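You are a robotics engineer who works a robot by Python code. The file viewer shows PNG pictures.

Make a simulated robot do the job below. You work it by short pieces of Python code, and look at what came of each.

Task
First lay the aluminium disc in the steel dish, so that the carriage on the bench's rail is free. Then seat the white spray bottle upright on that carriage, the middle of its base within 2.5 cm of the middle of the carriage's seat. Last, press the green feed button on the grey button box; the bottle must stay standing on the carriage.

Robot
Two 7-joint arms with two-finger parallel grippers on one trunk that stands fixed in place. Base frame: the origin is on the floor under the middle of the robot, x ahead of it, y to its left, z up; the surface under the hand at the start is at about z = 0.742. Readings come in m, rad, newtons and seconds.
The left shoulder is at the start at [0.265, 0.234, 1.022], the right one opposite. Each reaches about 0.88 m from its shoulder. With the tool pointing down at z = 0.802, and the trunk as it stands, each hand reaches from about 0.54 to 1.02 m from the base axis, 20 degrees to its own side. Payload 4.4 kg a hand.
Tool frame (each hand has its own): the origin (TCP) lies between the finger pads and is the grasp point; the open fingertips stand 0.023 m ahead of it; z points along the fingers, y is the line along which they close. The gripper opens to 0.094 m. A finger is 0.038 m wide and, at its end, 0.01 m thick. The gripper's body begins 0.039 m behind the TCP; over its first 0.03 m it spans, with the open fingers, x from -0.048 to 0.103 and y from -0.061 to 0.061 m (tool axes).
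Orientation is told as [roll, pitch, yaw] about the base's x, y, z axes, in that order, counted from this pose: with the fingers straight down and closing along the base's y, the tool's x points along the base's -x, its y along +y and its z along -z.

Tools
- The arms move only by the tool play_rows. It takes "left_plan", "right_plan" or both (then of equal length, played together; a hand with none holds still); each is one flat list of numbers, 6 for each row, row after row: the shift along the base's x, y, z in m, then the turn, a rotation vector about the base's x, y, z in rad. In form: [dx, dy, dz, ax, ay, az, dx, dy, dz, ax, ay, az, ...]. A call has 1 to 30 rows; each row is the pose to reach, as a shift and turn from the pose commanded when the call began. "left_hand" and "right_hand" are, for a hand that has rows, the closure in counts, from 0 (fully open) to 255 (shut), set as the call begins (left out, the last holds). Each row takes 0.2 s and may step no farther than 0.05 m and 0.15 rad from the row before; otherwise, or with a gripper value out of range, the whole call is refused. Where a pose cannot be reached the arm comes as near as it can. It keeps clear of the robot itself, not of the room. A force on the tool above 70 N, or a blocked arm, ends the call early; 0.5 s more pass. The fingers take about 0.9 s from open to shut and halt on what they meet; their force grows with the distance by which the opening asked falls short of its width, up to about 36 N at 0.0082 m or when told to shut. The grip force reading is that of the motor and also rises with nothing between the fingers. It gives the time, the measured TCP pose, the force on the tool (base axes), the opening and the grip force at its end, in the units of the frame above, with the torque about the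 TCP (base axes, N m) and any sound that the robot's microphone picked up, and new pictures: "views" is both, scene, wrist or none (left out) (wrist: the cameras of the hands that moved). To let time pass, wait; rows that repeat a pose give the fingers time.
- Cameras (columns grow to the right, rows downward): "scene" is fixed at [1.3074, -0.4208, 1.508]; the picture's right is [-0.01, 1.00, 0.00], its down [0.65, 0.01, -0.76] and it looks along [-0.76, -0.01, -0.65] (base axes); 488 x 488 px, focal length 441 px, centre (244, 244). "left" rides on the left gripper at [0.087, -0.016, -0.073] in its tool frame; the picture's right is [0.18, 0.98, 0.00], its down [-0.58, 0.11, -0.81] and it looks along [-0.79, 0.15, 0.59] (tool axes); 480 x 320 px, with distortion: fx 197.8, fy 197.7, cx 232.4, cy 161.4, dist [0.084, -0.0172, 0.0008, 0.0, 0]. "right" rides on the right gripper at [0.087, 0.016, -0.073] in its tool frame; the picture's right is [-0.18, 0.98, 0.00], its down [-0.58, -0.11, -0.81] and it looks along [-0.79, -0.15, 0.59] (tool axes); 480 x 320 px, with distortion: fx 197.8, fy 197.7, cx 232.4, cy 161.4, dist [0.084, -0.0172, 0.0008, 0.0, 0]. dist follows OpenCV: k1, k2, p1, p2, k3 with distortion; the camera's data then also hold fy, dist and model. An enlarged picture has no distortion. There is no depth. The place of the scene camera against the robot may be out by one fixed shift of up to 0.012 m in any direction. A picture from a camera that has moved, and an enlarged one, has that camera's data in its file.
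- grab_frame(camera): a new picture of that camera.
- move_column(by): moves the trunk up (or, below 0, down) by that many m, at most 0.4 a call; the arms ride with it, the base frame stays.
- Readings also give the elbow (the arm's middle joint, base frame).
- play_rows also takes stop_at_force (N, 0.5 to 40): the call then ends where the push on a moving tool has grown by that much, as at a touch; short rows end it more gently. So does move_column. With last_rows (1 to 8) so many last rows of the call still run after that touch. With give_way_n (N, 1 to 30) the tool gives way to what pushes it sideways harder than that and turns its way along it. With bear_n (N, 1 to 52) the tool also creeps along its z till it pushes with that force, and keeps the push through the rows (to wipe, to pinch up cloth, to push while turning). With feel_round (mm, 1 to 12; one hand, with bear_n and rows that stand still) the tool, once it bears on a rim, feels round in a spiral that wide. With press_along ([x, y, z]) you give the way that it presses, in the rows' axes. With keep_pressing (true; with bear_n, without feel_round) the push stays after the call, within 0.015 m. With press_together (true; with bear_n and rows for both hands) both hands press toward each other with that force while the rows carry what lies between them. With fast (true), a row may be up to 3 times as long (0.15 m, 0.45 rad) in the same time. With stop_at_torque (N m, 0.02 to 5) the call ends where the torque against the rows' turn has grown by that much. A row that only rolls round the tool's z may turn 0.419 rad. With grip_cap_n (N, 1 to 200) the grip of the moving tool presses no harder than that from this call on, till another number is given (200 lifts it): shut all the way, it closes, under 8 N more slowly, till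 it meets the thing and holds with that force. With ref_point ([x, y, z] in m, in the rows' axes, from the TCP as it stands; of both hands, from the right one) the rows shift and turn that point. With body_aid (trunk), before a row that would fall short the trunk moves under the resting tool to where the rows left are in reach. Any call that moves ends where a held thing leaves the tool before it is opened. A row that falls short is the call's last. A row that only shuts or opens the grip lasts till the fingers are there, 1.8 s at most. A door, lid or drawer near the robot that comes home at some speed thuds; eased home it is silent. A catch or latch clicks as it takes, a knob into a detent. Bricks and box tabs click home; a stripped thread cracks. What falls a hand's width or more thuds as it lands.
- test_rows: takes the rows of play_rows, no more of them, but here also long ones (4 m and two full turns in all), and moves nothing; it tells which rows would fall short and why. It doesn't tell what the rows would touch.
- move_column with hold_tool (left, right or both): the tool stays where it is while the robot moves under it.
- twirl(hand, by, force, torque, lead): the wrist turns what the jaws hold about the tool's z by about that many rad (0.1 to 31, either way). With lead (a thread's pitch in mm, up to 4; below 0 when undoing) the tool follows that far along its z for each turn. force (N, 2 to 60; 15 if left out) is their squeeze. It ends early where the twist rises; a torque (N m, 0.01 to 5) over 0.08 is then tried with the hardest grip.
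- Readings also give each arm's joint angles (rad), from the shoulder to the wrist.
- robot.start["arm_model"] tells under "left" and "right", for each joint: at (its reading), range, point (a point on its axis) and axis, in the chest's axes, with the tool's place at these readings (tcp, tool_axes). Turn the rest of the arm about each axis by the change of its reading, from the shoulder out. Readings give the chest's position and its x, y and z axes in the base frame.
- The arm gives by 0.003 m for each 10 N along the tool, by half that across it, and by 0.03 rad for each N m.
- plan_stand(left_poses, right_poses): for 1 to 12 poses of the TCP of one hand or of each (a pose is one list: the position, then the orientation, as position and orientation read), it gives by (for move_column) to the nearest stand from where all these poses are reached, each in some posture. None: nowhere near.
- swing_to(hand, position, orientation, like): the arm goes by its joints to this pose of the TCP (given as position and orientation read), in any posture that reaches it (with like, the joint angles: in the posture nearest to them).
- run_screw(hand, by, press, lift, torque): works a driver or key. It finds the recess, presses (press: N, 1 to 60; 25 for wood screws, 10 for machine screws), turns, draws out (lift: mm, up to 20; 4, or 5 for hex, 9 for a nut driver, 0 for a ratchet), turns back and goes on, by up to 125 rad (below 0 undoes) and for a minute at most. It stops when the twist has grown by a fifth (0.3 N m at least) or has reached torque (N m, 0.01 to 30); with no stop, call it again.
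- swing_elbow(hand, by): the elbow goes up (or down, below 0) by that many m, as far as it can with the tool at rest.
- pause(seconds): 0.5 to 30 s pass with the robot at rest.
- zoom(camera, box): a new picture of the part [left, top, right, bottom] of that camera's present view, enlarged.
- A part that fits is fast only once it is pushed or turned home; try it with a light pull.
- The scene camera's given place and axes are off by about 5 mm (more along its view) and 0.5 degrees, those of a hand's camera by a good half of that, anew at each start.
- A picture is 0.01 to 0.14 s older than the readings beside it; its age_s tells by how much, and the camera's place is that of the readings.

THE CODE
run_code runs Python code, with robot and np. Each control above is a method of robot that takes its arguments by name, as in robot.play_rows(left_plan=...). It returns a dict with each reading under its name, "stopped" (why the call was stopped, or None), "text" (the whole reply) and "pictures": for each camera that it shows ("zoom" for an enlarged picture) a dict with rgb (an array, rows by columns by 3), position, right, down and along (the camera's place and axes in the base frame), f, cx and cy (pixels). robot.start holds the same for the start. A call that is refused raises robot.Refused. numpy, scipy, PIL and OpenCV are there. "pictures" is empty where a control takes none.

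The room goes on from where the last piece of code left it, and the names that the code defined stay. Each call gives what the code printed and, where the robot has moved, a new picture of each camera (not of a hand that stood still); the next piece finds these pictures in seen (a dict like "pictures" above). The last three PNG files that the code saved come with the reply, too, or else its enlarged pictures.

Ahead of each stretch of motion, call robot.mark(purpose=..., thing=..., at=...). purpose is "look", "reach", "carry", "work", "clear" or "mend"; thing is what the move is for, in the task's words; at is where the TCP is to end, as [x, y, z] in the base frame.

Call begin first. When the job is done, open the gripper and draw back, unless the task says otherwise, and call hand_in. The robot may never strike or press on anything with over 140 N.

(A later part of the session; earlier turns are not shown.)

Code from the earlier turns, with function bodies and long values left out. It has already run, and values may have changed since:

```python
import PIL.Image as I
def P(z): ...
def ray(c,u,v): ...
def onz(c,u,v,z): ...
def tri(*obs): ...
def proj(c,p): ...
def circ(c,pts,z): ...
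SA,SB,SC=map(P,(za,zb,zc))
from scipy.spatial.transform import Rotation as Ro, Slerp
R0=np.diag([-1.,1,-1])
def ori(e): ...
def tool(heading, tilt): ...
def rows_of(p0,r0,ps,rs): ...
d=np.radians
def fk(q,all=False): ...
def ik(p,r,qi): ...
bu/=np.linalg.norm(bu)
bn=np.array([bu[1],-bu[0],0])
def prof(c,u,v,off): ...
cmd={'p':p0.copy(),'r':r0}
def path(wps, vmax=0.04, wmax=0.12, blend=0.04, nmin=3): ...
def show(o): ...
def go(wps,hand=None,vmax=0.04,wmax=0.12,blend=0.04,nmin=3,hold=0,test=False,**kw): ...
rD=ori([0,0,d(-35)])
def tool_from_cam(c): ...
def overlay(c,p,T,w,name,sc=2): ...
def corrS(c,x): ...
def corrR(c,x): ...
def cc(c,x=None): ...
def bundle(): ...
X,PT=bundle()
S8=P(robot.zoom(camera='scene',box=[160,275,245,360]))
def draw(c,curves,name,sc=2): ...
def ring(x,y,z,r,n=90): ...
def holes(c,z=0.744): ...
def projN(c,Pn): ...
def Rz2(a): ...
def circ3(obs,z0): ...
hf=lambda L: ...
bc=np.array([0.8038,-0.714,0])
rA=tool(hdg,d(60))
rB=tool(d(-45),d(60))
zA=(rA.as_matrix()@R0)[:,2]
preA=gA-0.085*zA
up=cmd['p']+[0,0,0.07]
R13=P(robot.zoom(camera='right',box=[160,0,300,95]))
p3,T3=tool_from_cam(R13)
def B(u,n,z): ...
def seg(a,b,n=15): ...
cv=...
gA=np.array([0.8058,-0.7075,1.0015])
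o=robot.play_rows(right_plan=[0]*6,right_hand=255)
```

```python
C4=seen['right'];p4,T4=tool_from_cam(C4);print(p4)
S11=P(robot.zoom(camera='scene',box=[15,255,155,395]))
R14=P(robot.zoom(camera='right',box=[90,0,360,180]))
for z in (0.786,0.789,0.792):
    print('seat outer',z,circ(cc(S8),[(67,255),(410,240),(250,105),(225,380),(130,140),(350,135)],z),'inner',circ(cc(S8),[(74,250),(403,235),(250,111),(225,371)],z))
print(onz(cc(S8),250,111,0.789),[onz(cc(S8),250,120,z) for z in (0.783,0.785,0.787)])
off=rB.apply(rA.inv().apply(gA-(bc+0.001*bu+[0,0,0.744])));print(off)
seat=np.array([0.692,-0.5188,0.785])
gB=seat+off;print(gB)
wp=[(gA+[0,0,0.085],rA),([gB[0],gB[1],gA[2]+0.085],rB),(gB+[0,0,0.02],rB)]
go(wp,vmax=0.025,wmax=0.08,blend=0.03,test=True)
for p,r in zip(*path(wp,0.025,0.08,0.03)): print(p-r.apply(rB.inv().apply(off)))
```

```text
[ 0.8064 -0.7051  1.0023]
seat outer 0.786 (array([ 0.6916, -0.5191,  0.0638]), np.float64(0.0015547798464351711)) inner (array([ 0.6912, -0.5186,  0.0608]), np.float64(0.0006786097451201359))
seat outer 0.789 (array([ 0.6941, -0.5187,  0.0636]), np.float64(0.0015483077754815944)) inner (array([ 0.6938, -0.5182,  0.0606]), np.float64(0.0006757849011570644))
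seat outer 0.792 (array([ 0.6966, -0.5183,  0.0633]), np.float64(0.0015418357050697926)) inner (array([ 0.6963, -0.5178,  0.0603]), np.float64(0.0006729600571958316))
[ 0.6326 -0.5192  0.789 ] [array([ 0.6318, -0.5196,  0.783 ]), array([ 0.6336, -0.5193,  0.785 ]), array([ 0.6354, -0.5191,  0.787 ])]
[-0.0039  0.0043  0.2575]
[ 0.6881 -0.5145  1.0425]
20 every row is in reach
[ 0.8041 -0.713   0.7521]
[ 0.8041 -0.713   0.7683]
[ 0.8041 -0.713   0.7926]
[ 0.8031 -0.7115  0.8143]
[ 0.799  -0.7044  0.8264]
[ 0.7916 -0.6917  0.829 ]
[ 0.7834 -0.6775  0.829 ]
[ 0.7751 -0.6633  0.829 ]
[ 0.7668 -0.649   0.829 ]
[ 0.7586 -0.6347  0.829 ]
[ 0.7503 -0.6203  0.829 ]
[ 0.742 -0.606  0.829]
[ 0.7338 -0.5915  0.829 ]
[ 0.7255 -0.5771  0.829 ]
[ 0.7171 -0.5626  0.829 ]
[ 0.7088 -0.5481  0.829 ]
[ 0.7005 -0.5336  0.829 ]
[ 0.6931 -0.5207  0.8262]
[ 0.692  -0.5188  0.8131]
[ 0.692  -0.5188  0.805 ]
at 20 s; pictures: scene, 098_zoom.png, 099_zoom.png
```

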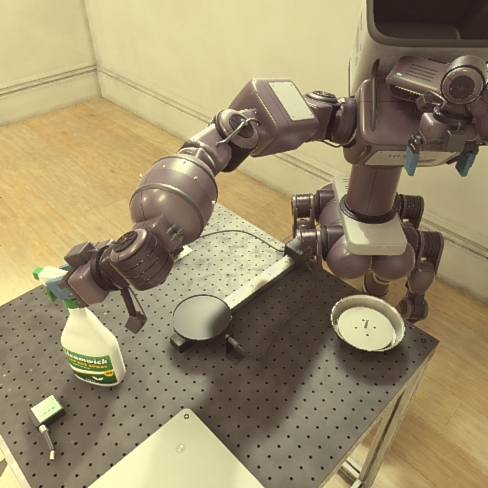

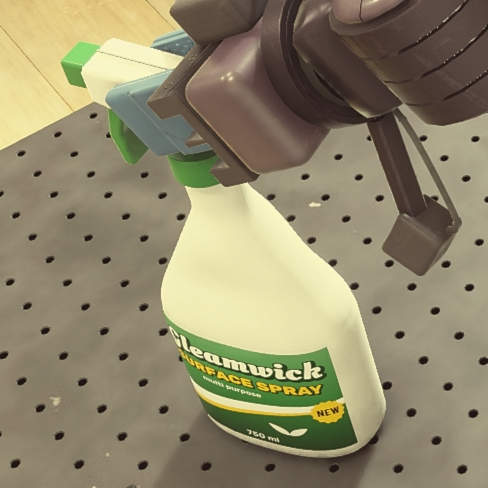

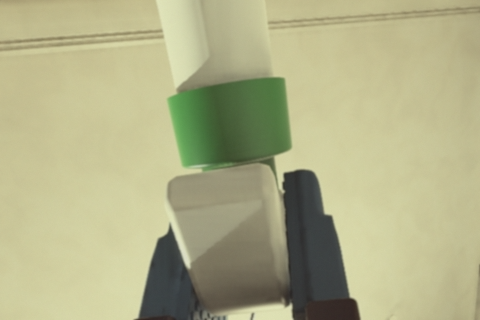

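```python
robot.mark(purpose='carry',thing='white spray bottle',at=gB.tolist())
wp=[(gA+[0,0,0.08],rA),([gB[0],gB[1],gA[2]+0.08],rB),(gB+[0,0,0.02],rB)]
o=go(wp,vmax=0.025,wmax=0.08,blend=0.03)
```

```text
stopped: None t 24.7
  right_position [0.6887, -0.516, 1.0634]
  right_orientation [-0.002, -1.049, -0.783]
  right_wrist_force [-0.2, -0.6, -8.0]
  right_ft_torque [0.0, 0.04, 0.03]
  right_gripper_width 0.0237
  right_finger_force 35.9
  right_joint angles [0.026, 1.763, 1.075, 2.075, -2.342, 1.587, -1.791]
  right_elbow [0.3079, -0.607, 1.0671]
  | right joints allow a turn about the tool's z of: [4.887, -1.222]
  | trunk travel left (down, up): [-0.032, 0.356]
  | chest position: [0.213, -0.0003, 1.0232]
at 25 s; pictures: scene, right
```

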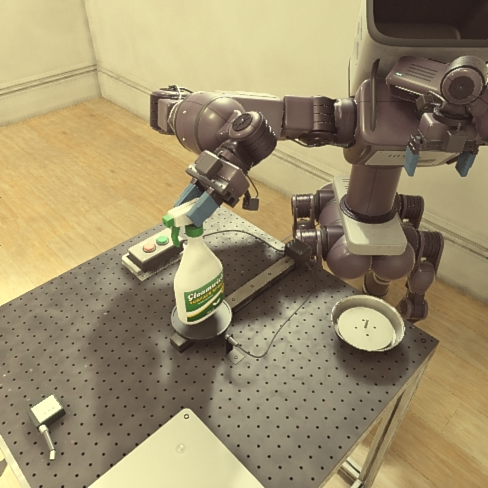

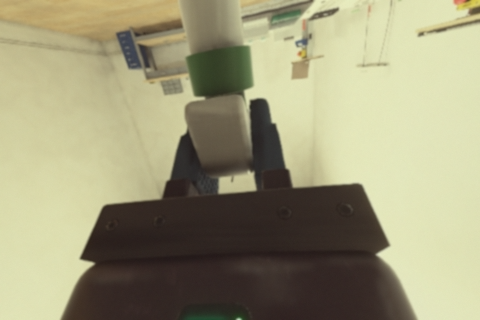

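```python
S12=P(robot.zoom(camera='scene',box=[157,260,247,350]))
p5,T5=tool_from_cam(seen['right']);print(p5,Ro.from_matrix(T5@R0).as_euler('xyz'),Ro.from_matrix(T4@R0).as_euler('xyz'))
def outline(z,a=0.051,b=0.028,e=2.8,n=70):
    t=np.linspace(0,2*np.pi,n,endpoint=False);sg=lambda x:np.sign(x)*np.abs(x)**(2/e)
    return [B(0.001+a*sg(np.cos(k)),b*sg(np.sin(k)),z) for k in t]
mv=lambda L,p,T:[p+T@T4.T@(x-p4) for x in L]
print('base centre',mv([B(0.001,0,0.744)],p5,T5))
draw(S12,[(mv(outline(0.747),p5,T5),(255,0,0)),(ring(0.692,-0.5188,0.787,0.0607),(0,0,255))],'a.png')
draw(SB,[(outline(0.747),(255,0,0))],'b.png')
```

```text
[ 0.6865 -0.5144  1.0645] [-0.0006 -1.0464 -0.7869] [ 0.0014 -1.0503 -1.8432]
base centre [array([ 0.6914, -0.5198,  0.8062])]
at 25 s; pictures: a.png, b.png
```

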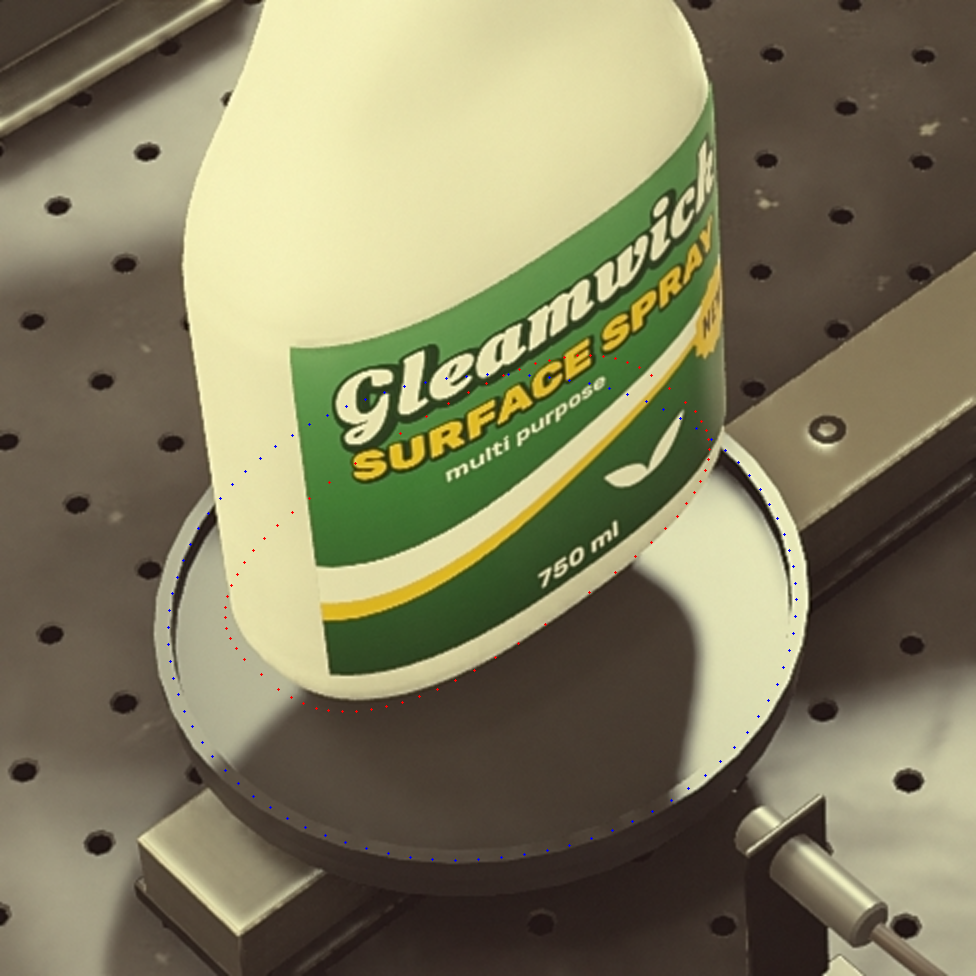

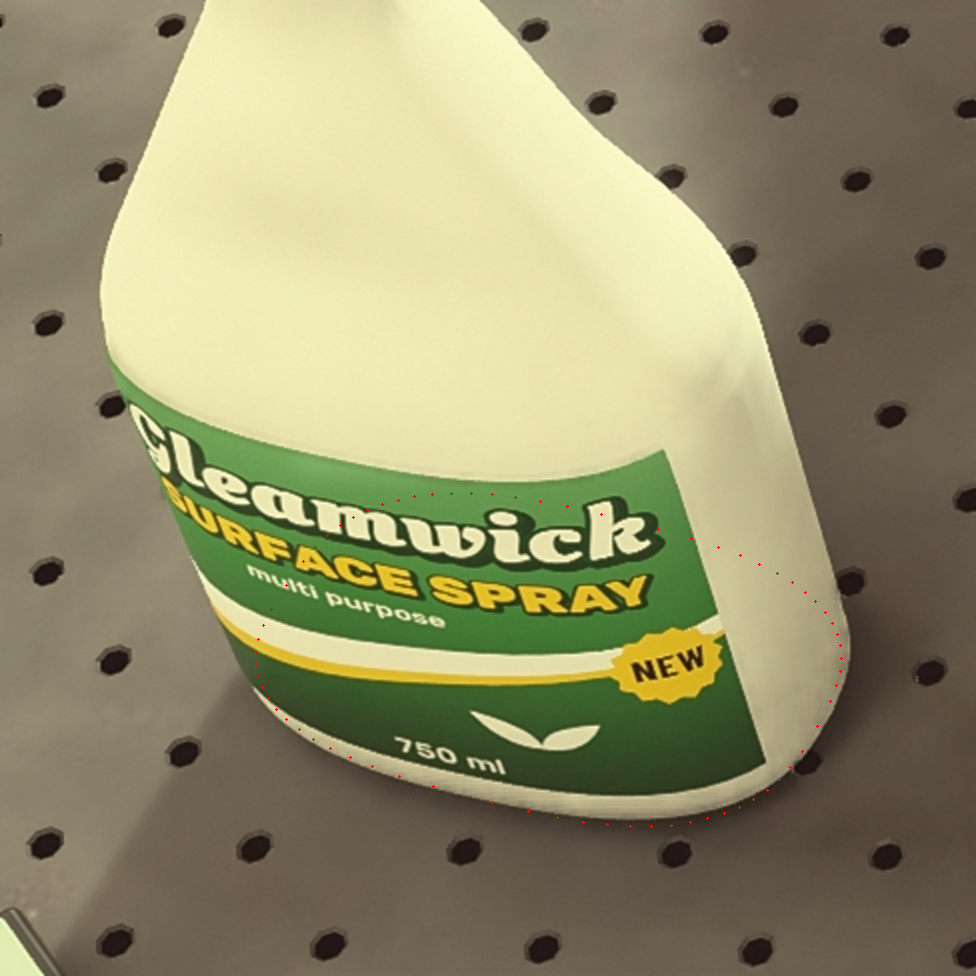

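```python
robot.mark(purpose='carry',thing='white spray bottle',at=[0.6886,-0.5145,1.039])
o=go([([0.6886,-0.5145,1.031],rB)],vmax=0.003,stop_at_force=7)
```

```text
stopped: stopped in row 11 (right hand): the force on the tool changed by as much as was asked; the commanded pose now lies on the row's line, as far along as the tool got t 27.4
  right_position [0.6878, -0.5161, 1.0422]
  right_orientation [0.002, -1.052, -0.786]
  right_wrist_force [0.2, 0.7, -2.7]
  right_ft_torque [-0.06, -0.06, 0.04]
  right_gripper_width 0.0237
  right_finger_force 36.0
  right_joint angles [0.007, 1.751, 1.031, 2.096, -2.379, 1.557, -1.747]
  right_elbow [0.3049, -0.6052, 1.062]
  | right joints allow a turn about the tool's z of: [5.411, -1.222]
  | trunk travel left (down, up): [-0.033, 0.355]
  | chest position: [0.2128, -0.0001, 1.0232]
  | stopped in row 11 (right hand): the force on the tool changed by as much as was asked; the commanded pose now lies on the row's line, as far along as the tool got
at 27 s; pictures: scene, right
```

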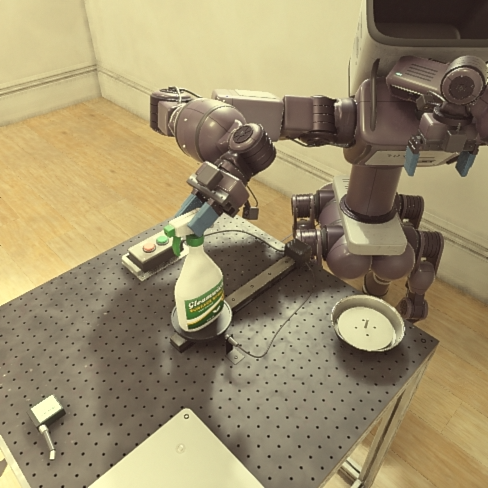

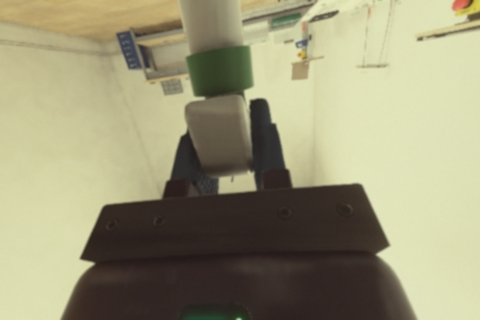

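```python
S13=P(robot.zoom(camera='scene',box=[157,260,247,350]))
p6,T6=tool_from_cam(seen['right']);print(p6,'base centre',mv([B(0.001,0,0.744)],p6,T6))
zB=(rB.as_matrix()@R0)[:,2];back=cmd['p']-0.11*zB
btn=np.array([0.4545,-0.6365,0.797])
for yw in (-45,-90,-135):
    rP=tool(d(yw),0)
    go([(back,rB),(btn+[0,0,0.10],rP),(btn+[0,0,0.015],rP)],test=True)
```

```text
[ 0.6867 -0.514   1.0423] base centre [array([ 0.6921, -0.52  ,  0.784 ])]
16 every row is in reach
18 every row is in reach
23 every row is in reach
at 27 s; pictures: scene, 107_zoom.png
```

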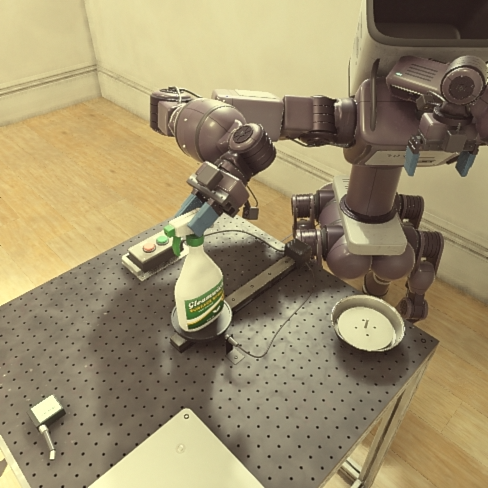

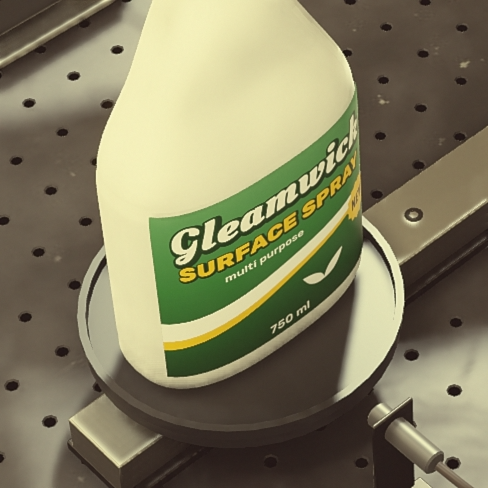

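```python
robot.mark(purpose='clear',thing='white spray bottle',at=back.tolist())
o=robot.play_rows(right_plan=[0]*6,right_hand=90);print(o['right_gripper_width'],o['stopped'],o['right_wrist_force'])
o=go([(back,rB)],vmax=0.035)
```

```text
0.0605 None [0.7, -0.3, 0.1]
stopped: None t 31.2
  right_position [0.6212, -0.449, 1.0943]
  right_orientation [-0.008, -1.047, -0.781]
  right_wrist_force [-0.3, 0.3, -0.9]
  right_ft_torque [-0.01, 0.0, 0.01]
  right_gripper_width 0.0605
  right_finger_force 0.0
  right_joint angles [0.112, 1.77, 1.175, 2.297, -2.225, 1.866, -1.717]
  right_elbow [0.3117, -0.6061, 1.07]
  | right joints allow a turn about the tool's z of: [4.712, -1.222]
  | trunk travel left (down, up): [-0.033, 0.355]
  | chest position: [0.2125, -0.0001, 1.0233]
at 31 s; pictures: scene, right
```

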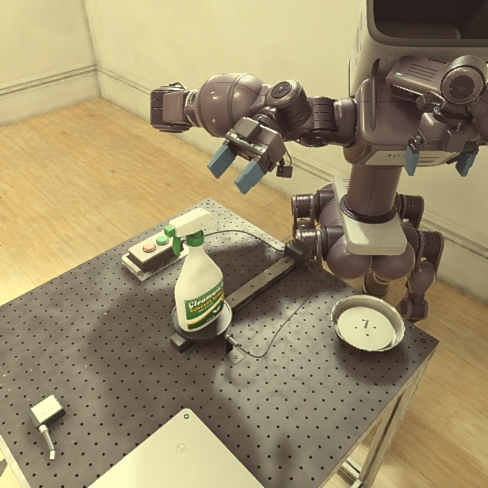

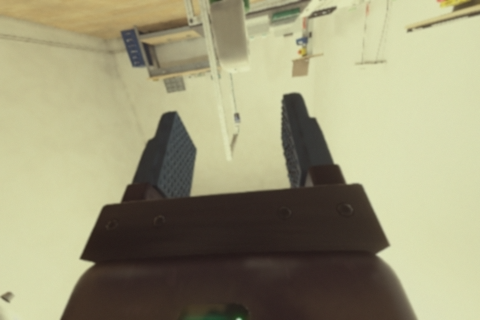

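```python
rP=tool(d(-45),0);aw=np.array([-0.7071,0.7071,0])
pp=btn+0.005*aw
robot.mark(purpose='reach',thing='green feed button',at=(pp+[0,0,0.023]).tolist())
o=go([(pp+[0,0,0.11],rP),(pp+[0,0,0.045],rP)],hand=255,blend=0.04)
```

```text
stopped: None t 34.3
  right_position [0.4509, -0.6334, 0.8404]
  right_orientation [0.001, -0.002, -0.785]
  right_wrist_force [-0.5, 0.9, -0.3]
  right_ft_torque [0.01, -0.01, -0.01]
  right_gripper_width 0.0
  right_finger_force 28.1
  right_joint angles [-0.431, 1.215, 1.162, 1.972, -1.606, 1.564, -2.354]
  right_elbow [0.1066, -0.602, 1.0048]
  | right joints allow a turn about the tool's z of: [5.411, -0.524]
  | trunk travel left (down, up): [-0.033, 0.355]
  | chest position: [0.2125, 0.0001, 1.0231]
at 34 s; pictures: scene, right
```

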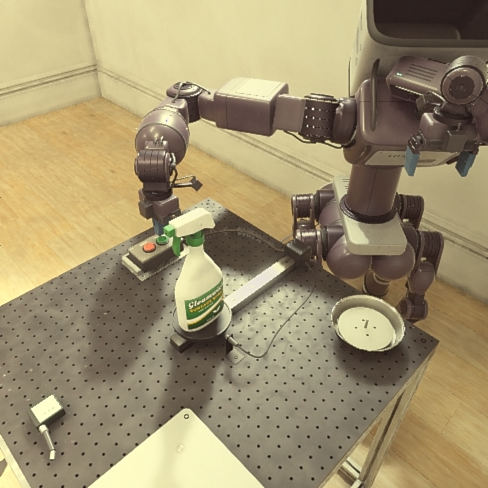

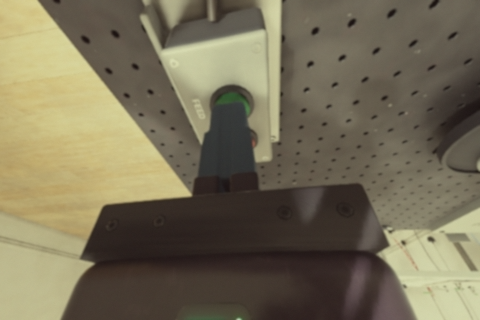

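```python
R15=P(robot.zoom(camera='right',box=[140,35,330,165]));p7,T7=tool_from_cam(R15);print(p7)
S14=P(robot.zoom(camera='scene',box=[120,190,205,275]))
S15=P(robot.zoom(camera='scene',box=[130,200,280,350]))
cv=[(ring(*btn,0.011,30),(255,0,0)),(ring(*PT['red'],0.011,30),(0,0,255)),([PT[k] for k in ('s1','s2','s3','s4')],(255,0,0))]
draw(R15,cv,'a.png');draw(S14,cv,'b.png')
draw(S15,[(mv(outline(0.747),p6,T6),(255,0,0)),(mv(seg(B(-.039,0,1.0137),B(.029,0,1.0137)),p6,T6),(0,0,255))],'c.png')
```

```text
[ 0.4502 -0.6322  0.8427]
at 34 s; pictures: a.png, b.png, c.png
```

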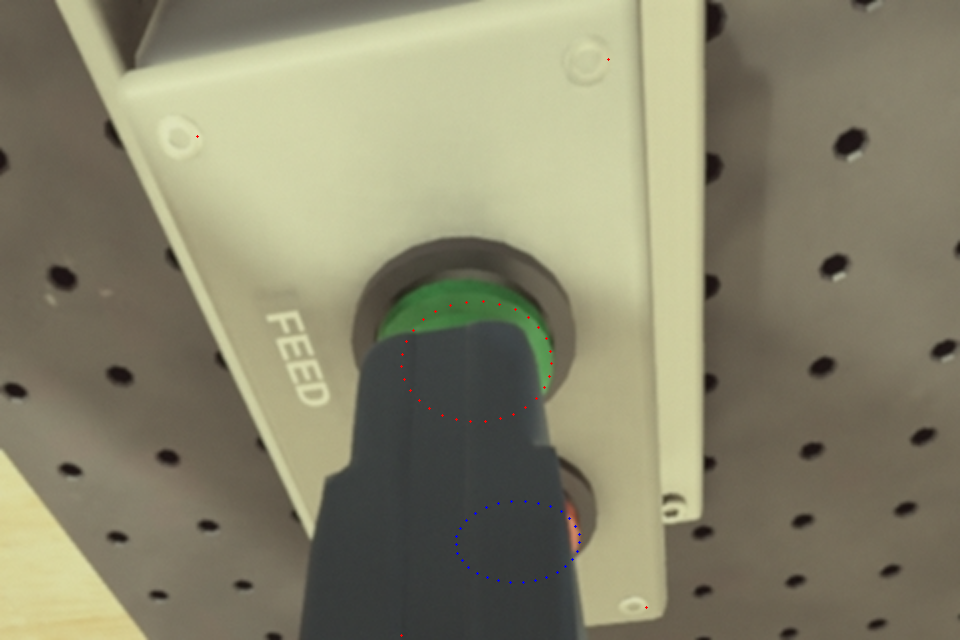

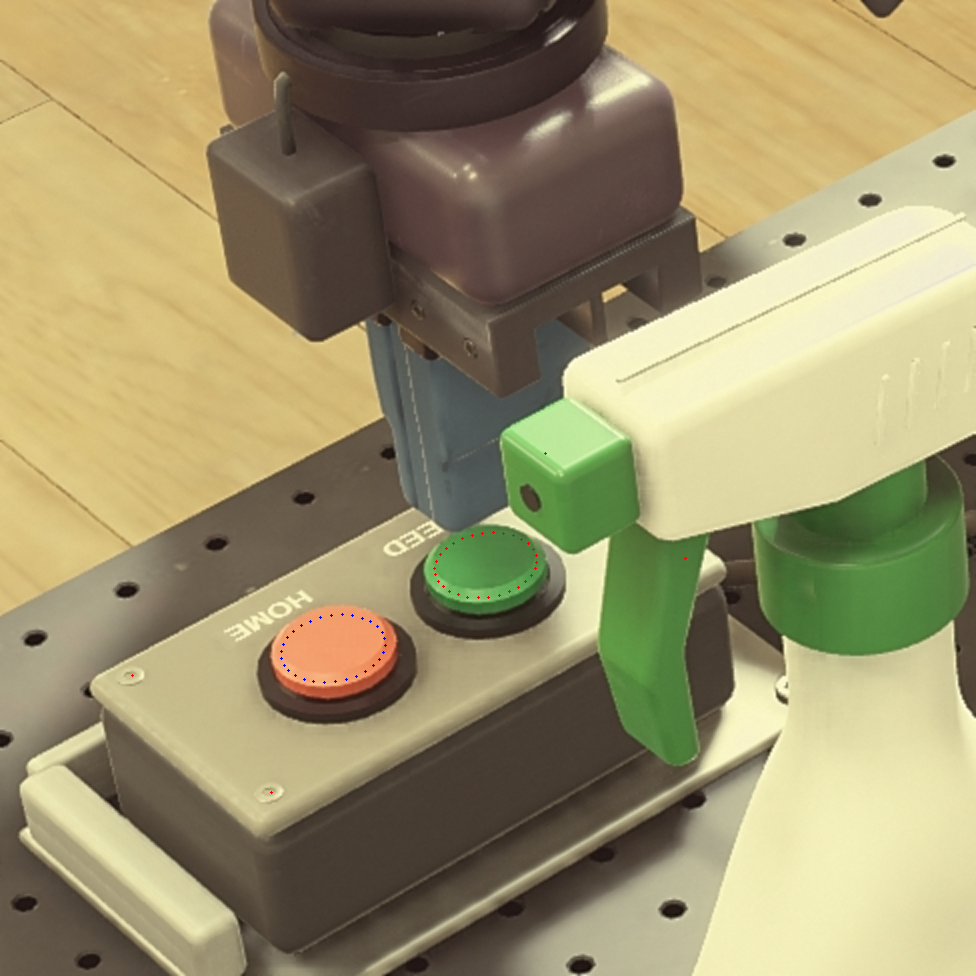

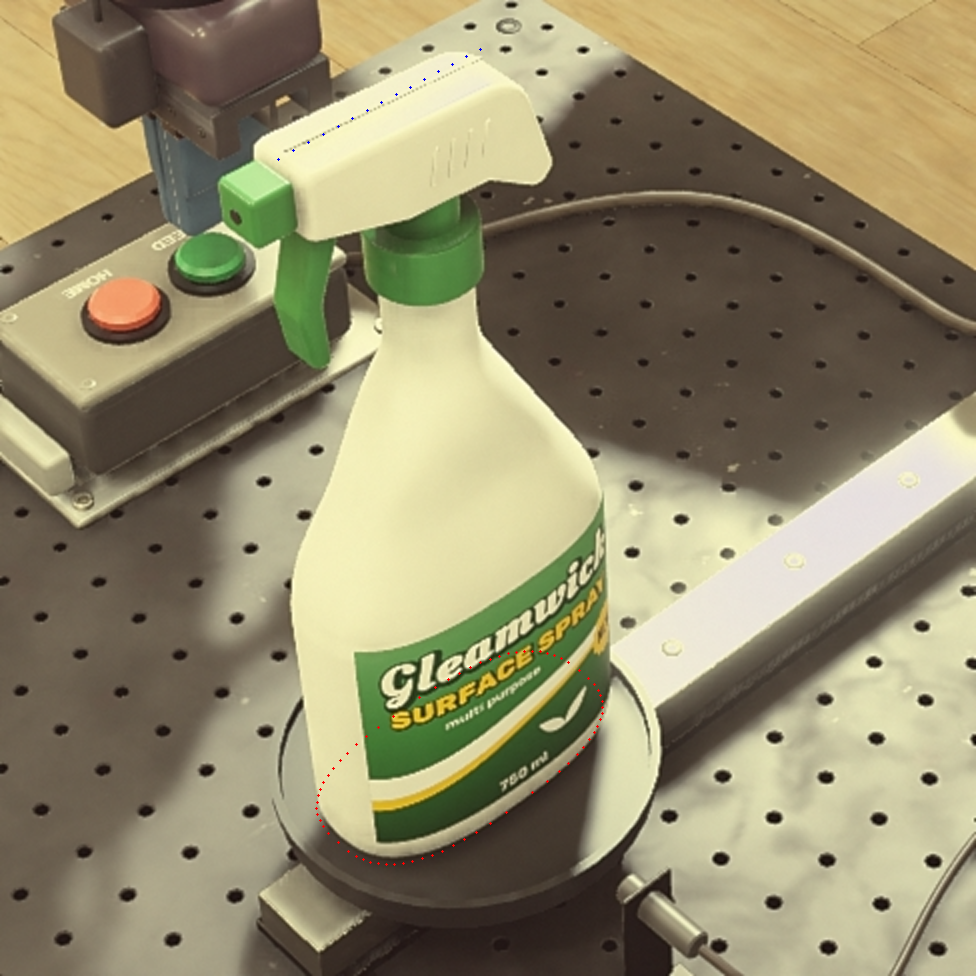

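```python
robot.mark(purpose='work',thing='green feed button',at=[0.450,-0.634,0.815])
rows=[]
for dz in [-.005,-.010,-.015,-.019,-.022,-.025,-.028,-.031,-.034,-.036, -.036,-.026,-.011]:
    rows+=[-0.001,-0.001,dz,0,0,0]
o=robot.play_rows(right_plan=rows,stop_at_force=12,last_rows=3);show(o)
cmd['p']=np.array(o['right_position'])
```

```text
stopped: None t 37.7
  right_position [0.4498, -0.6327, 0.8398]
  right_orientation [0.001, -0.002, -0.785]
  right_wrist_force [0.4, -0.2, -0.2]
  right_ft_torque [0.01, 0.03, -0.05]
  right_gripper_width 0.0
  right_finger_force 28.0
  right_joint angles [-0.431, 1.208, 1.162, 1.976, -1.607, 1.564, -2.358]
  right_elbow [0.1053, -0.6015, 1.0024]
  | right joints allow a turn about the tool's z of: [5.411, -0.524]
  | a touch in row 9; it went on from row 11
  | trunk travel left (down, up): [-0.033, 0.355]
  | chest position: [0.2127, -0.0001, 1.023]
  | heard: click
at 38 s; pictures: scene
```

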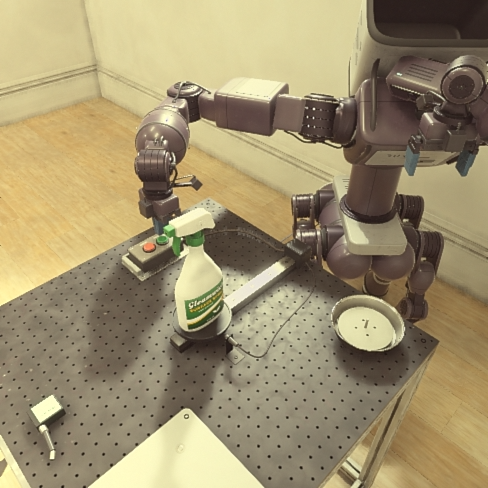

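```python
o=robot.pause(seconds=2);show(o)
S16=P(robot.zoom(camera='scene',box=[130,170,320,360]))
```

```text
stopped: None t 39.7
  right_position [0.4498, -0.6327, 0.8397]
  right_orientation [0.001, -0.002, -0.785]
  right_wrist_force [0.2, -0.4, 0.2]
  right_ft_torque [0.01, -0.02, 0.02]
  right_gripper_width 0.0
  right_finger_force 27.7
  right_joint angles [-0.431, 1.21, 1.162, 1.976, -1.607, 1.564, -2.358]
  right_elbow [0.1053, -0.6015, 1.0024]
  | trunk travel left (down, up): [-0.033, 0.355]
  | chest position: [0.2127, -0.0, 1.023]
at 40 s; pictures: scene, 123_zoom.png
```

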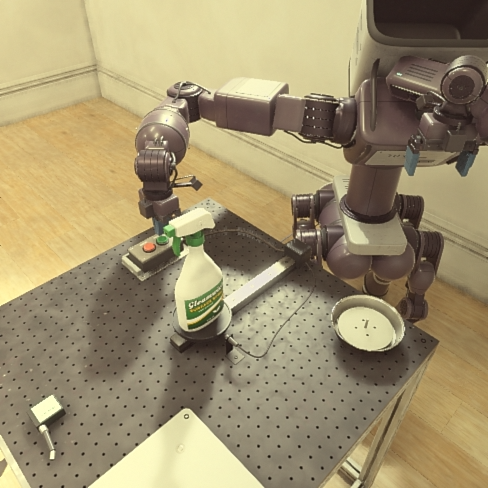

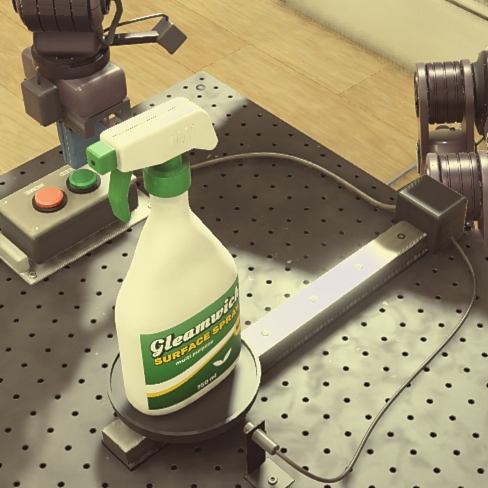

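```python
o=robot.pause(seconds=3);print(o['text'].split('\n')[-3:])
S17=P(robot.zoom(camera='scene',box=[130,200,280,350]))
df=np.abs(S17['rgb'].astype(int)-S15['rgb'].astype(int)).sum(2)
I.fromarray(np.hstack([S17['rgb'],np.repeat(np.clip(df*2,0,255).astype(np.uint8)[...,None],3,2)])).save('a.png')
S18=P(robot.zoom(camera='scene',box=[120,190,205,275]));S19=P(robot.zoom(camera='scene',box=[180,295,262,377]))
I.fromarray(np.hstack([S14['rgb'],S18['rgb'],S19['rgb']])).save('b.png')
R16=P(robot.zoom(camera='right',box=[140,35,330,165]))
I.fromarray(np.hstack([R15['rgb'],R16['rgb']])).save('c.png')
```

```text
['trunk travel left (down, up): [-0.033, 0.355]', 'chest position: [0.2127, -0.0, 1.023]', 'chest axes: [[0.7077, 0.0, -0.7065], [0.0, 1.0, 0.0], [0.7065, 0.0, 0.7077]]']
at 43 s; pictures: scene, a.png, b.png, c.png
```

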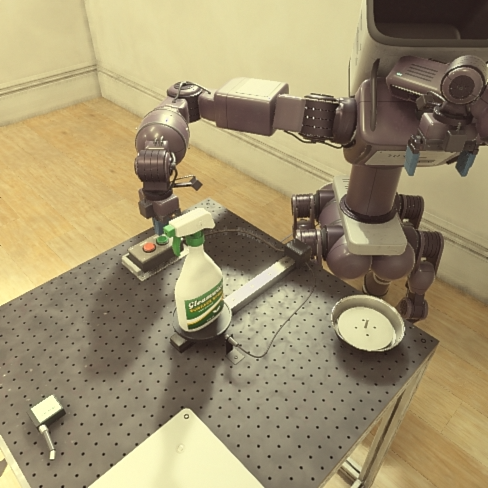

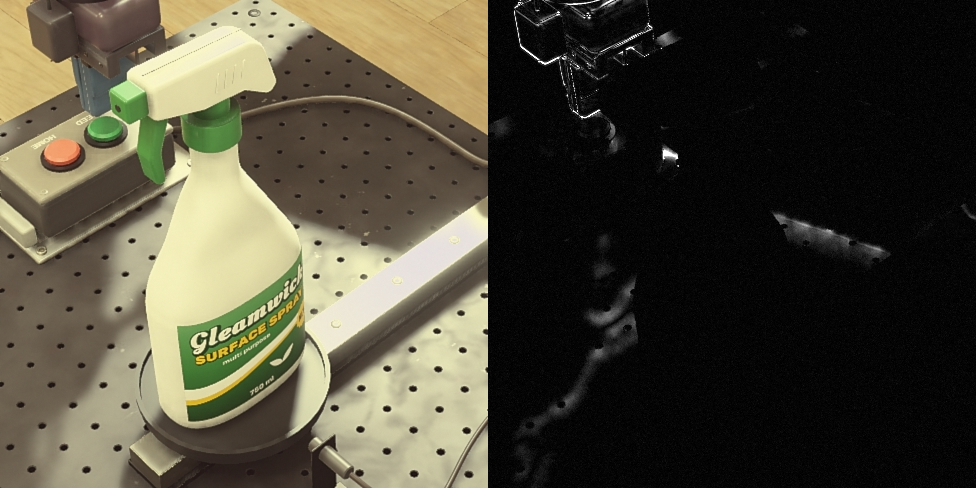

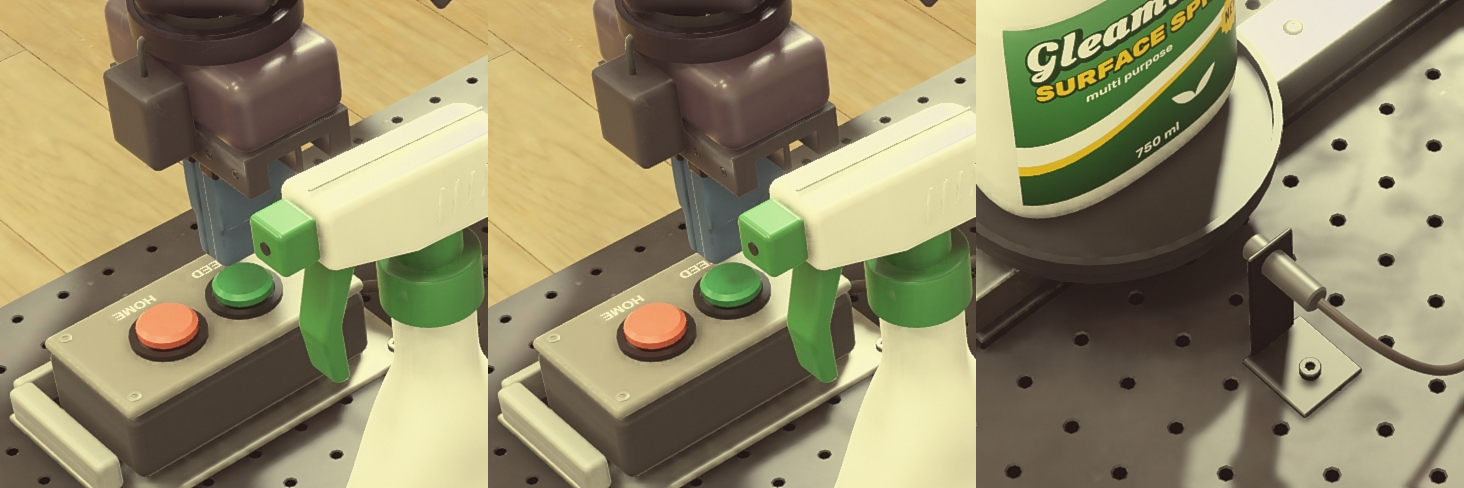

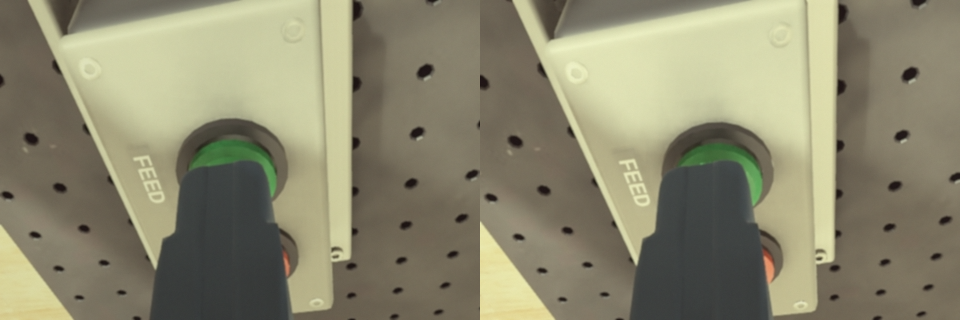

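```python
rQ=tool(d(-45),d(-15));TQ=rQ.as_matrix()@R0
edge=TQ@np.array([-0.018,0,0.023])
tgt=np.array([0.4533,-0.638,0.787])-0.003*aw-edge;print(edge,tgt)
robot.mark(purpose='mend',thing='green feed button',at=tgt.tolist())
pa=tgt+[0,0,0.020];sl=Slerp([0,1],Ro.concatenate([cmd['r'],rQ]))
ps=[cmd['p']+(pa-cmd['p'])*t for t in (.25,.65,1)]+[tgt+[0,0,h] for h in (.014,.010,.006,.003,0,0,0,0,0)]
rs=[sl(t) for t in (.25,.65,1)]+[rQ]*9
o=robot.play_rows(right_plan=rows_of(cmd['p'],cmd['r'],ps,rs),stop_at_force=30);show(o)
cmd['p']=ps[-1] if not o['stopped'] else np.array(o['right_position']);cmd['r']=rQ
S20=P(robot.zoom(camera='scene',box=[120,190,205,275]));R17=P(robot.zoom(camera='right',box=[140,50,330,180]))
```

```text
[ 0.0081 -0.0081 -0.0269] [ 0.4473 -0.632   0.8139]
stopped: None t 45.3
  right_position [0.4483, -0.6336, 0.8209]
  right_orientation [-0.004, 0.257, -0.786]
  right_wrist_force [-1.0, -1.0, 14.7]
  right_ft_torque [-0.12, -0.13, -0.02]
  right_gripper_width 0.0
  right_finger_force 27.7
  right_joint angles [-0.417, 1.307, 1.059, 1.82, -1.431, 1.662, -2.419]
  right_elbow [0.1359, -0.6098, 1.0141]
  | right joints allow a turn about the tool's z of: [5.411, -0.524]
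  | trunk travel left (down, up): [-0.033, 0.355]
  | chest position: [0.2131, 0.0008, 1.0234]
  | heard: click
at 45 s; pictures: scene, right, 132_zoom.png, 133_zoom.png
```

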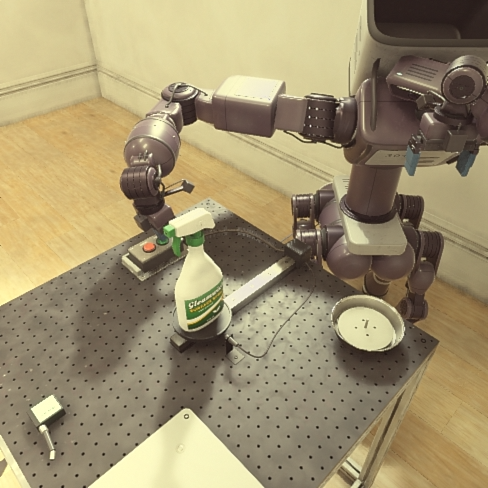

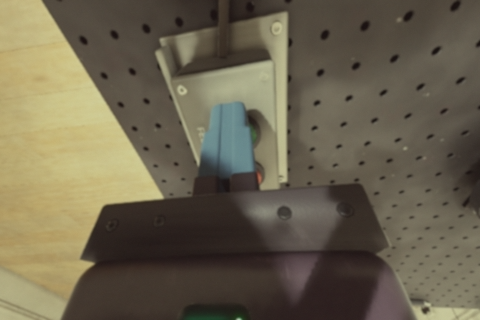

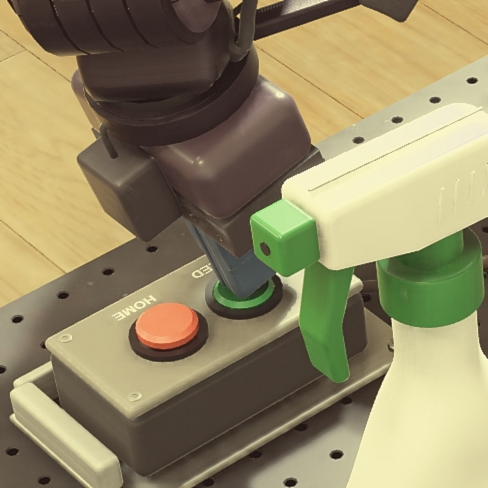

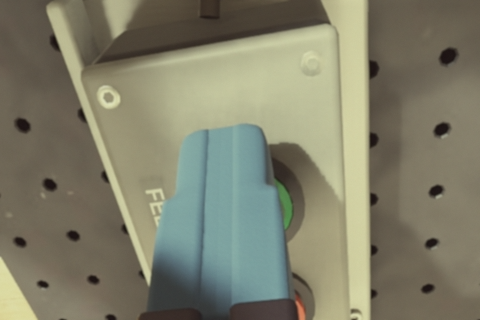

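```python
fin=np.array([0.44,-0.632,0.95])
robot.mark(purpose='clear',thing='green feed button',at=fin.tolist())
o=go([(fin,rP)],hand=0,vmax=0.04)
o=robot.pause(seconds=3);print(o['text'].split('\n')[-2:])
S21=P(robot.zoom(camera='scene',box=[130,200,280,350]));S22=P(robot.zoom(camera='scene',box=[325,275,410,360]))
```

```text
stopped: None t 47.0
  right_position [0.4393, -0.6321, 0.9492]
  right_orientation [-0.002, 0.0, -0.783]
  right_wrist_force [-0.7, 1.0, -0.2]
  right_ft_torque [0.04, 0.0, 0.01]
  right_gripper_width 0.0939
  right_finger_force 0.0
  right_joint angles [-0.583, 1.23, 1.51, 1.958, -1.433, 1.742, -2.367]
  right_elbow [0.1002, -0.5983, 1.0528]
  | right joints allow a turn about the tool's z of: [5.411, -0.524]
  | trunk travel left (down, up): [-0.033, 0.355]
  | chest position: [0.2137, -0.0001, 1.0229]
['chest position: [0.2136, 0.0002, 1.023]', 'chest axes: [[0.7077, 0.0, -0.7065], [0.0, 1.0, 0.0], [0.7065, 0.0, 0.7077]]']
at 50 s; pictures: scene, right, 137_zoom.png, 138_zoom.png
```

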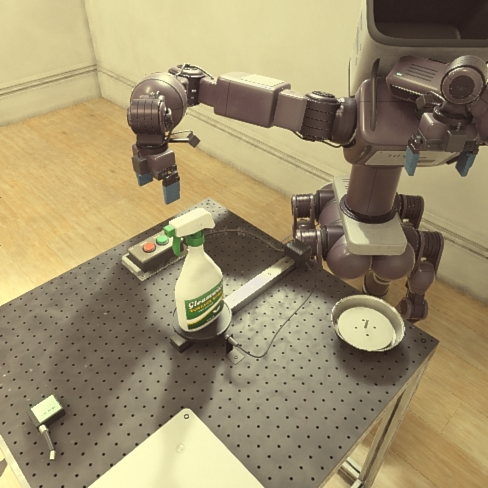

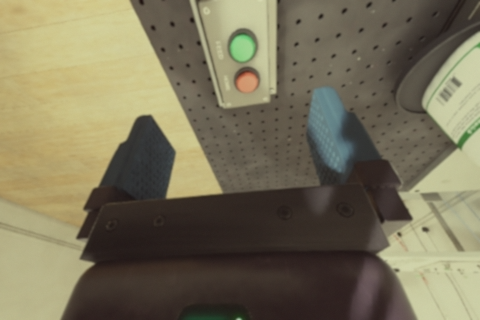

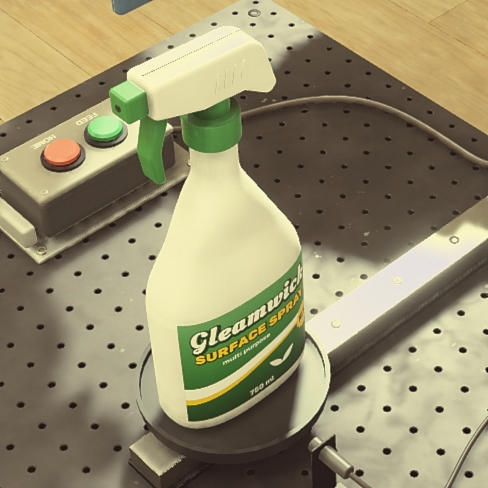

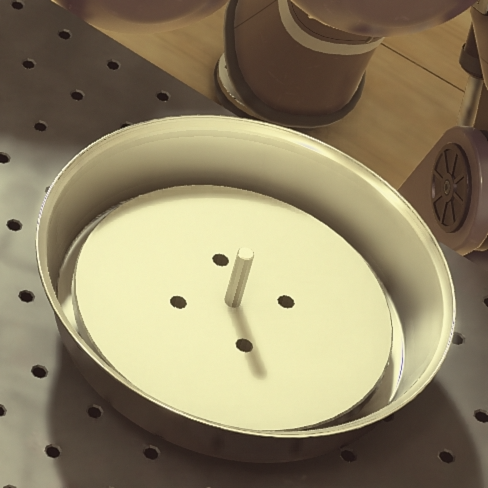

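Request:
hand_in()

```text
Handed in.
```

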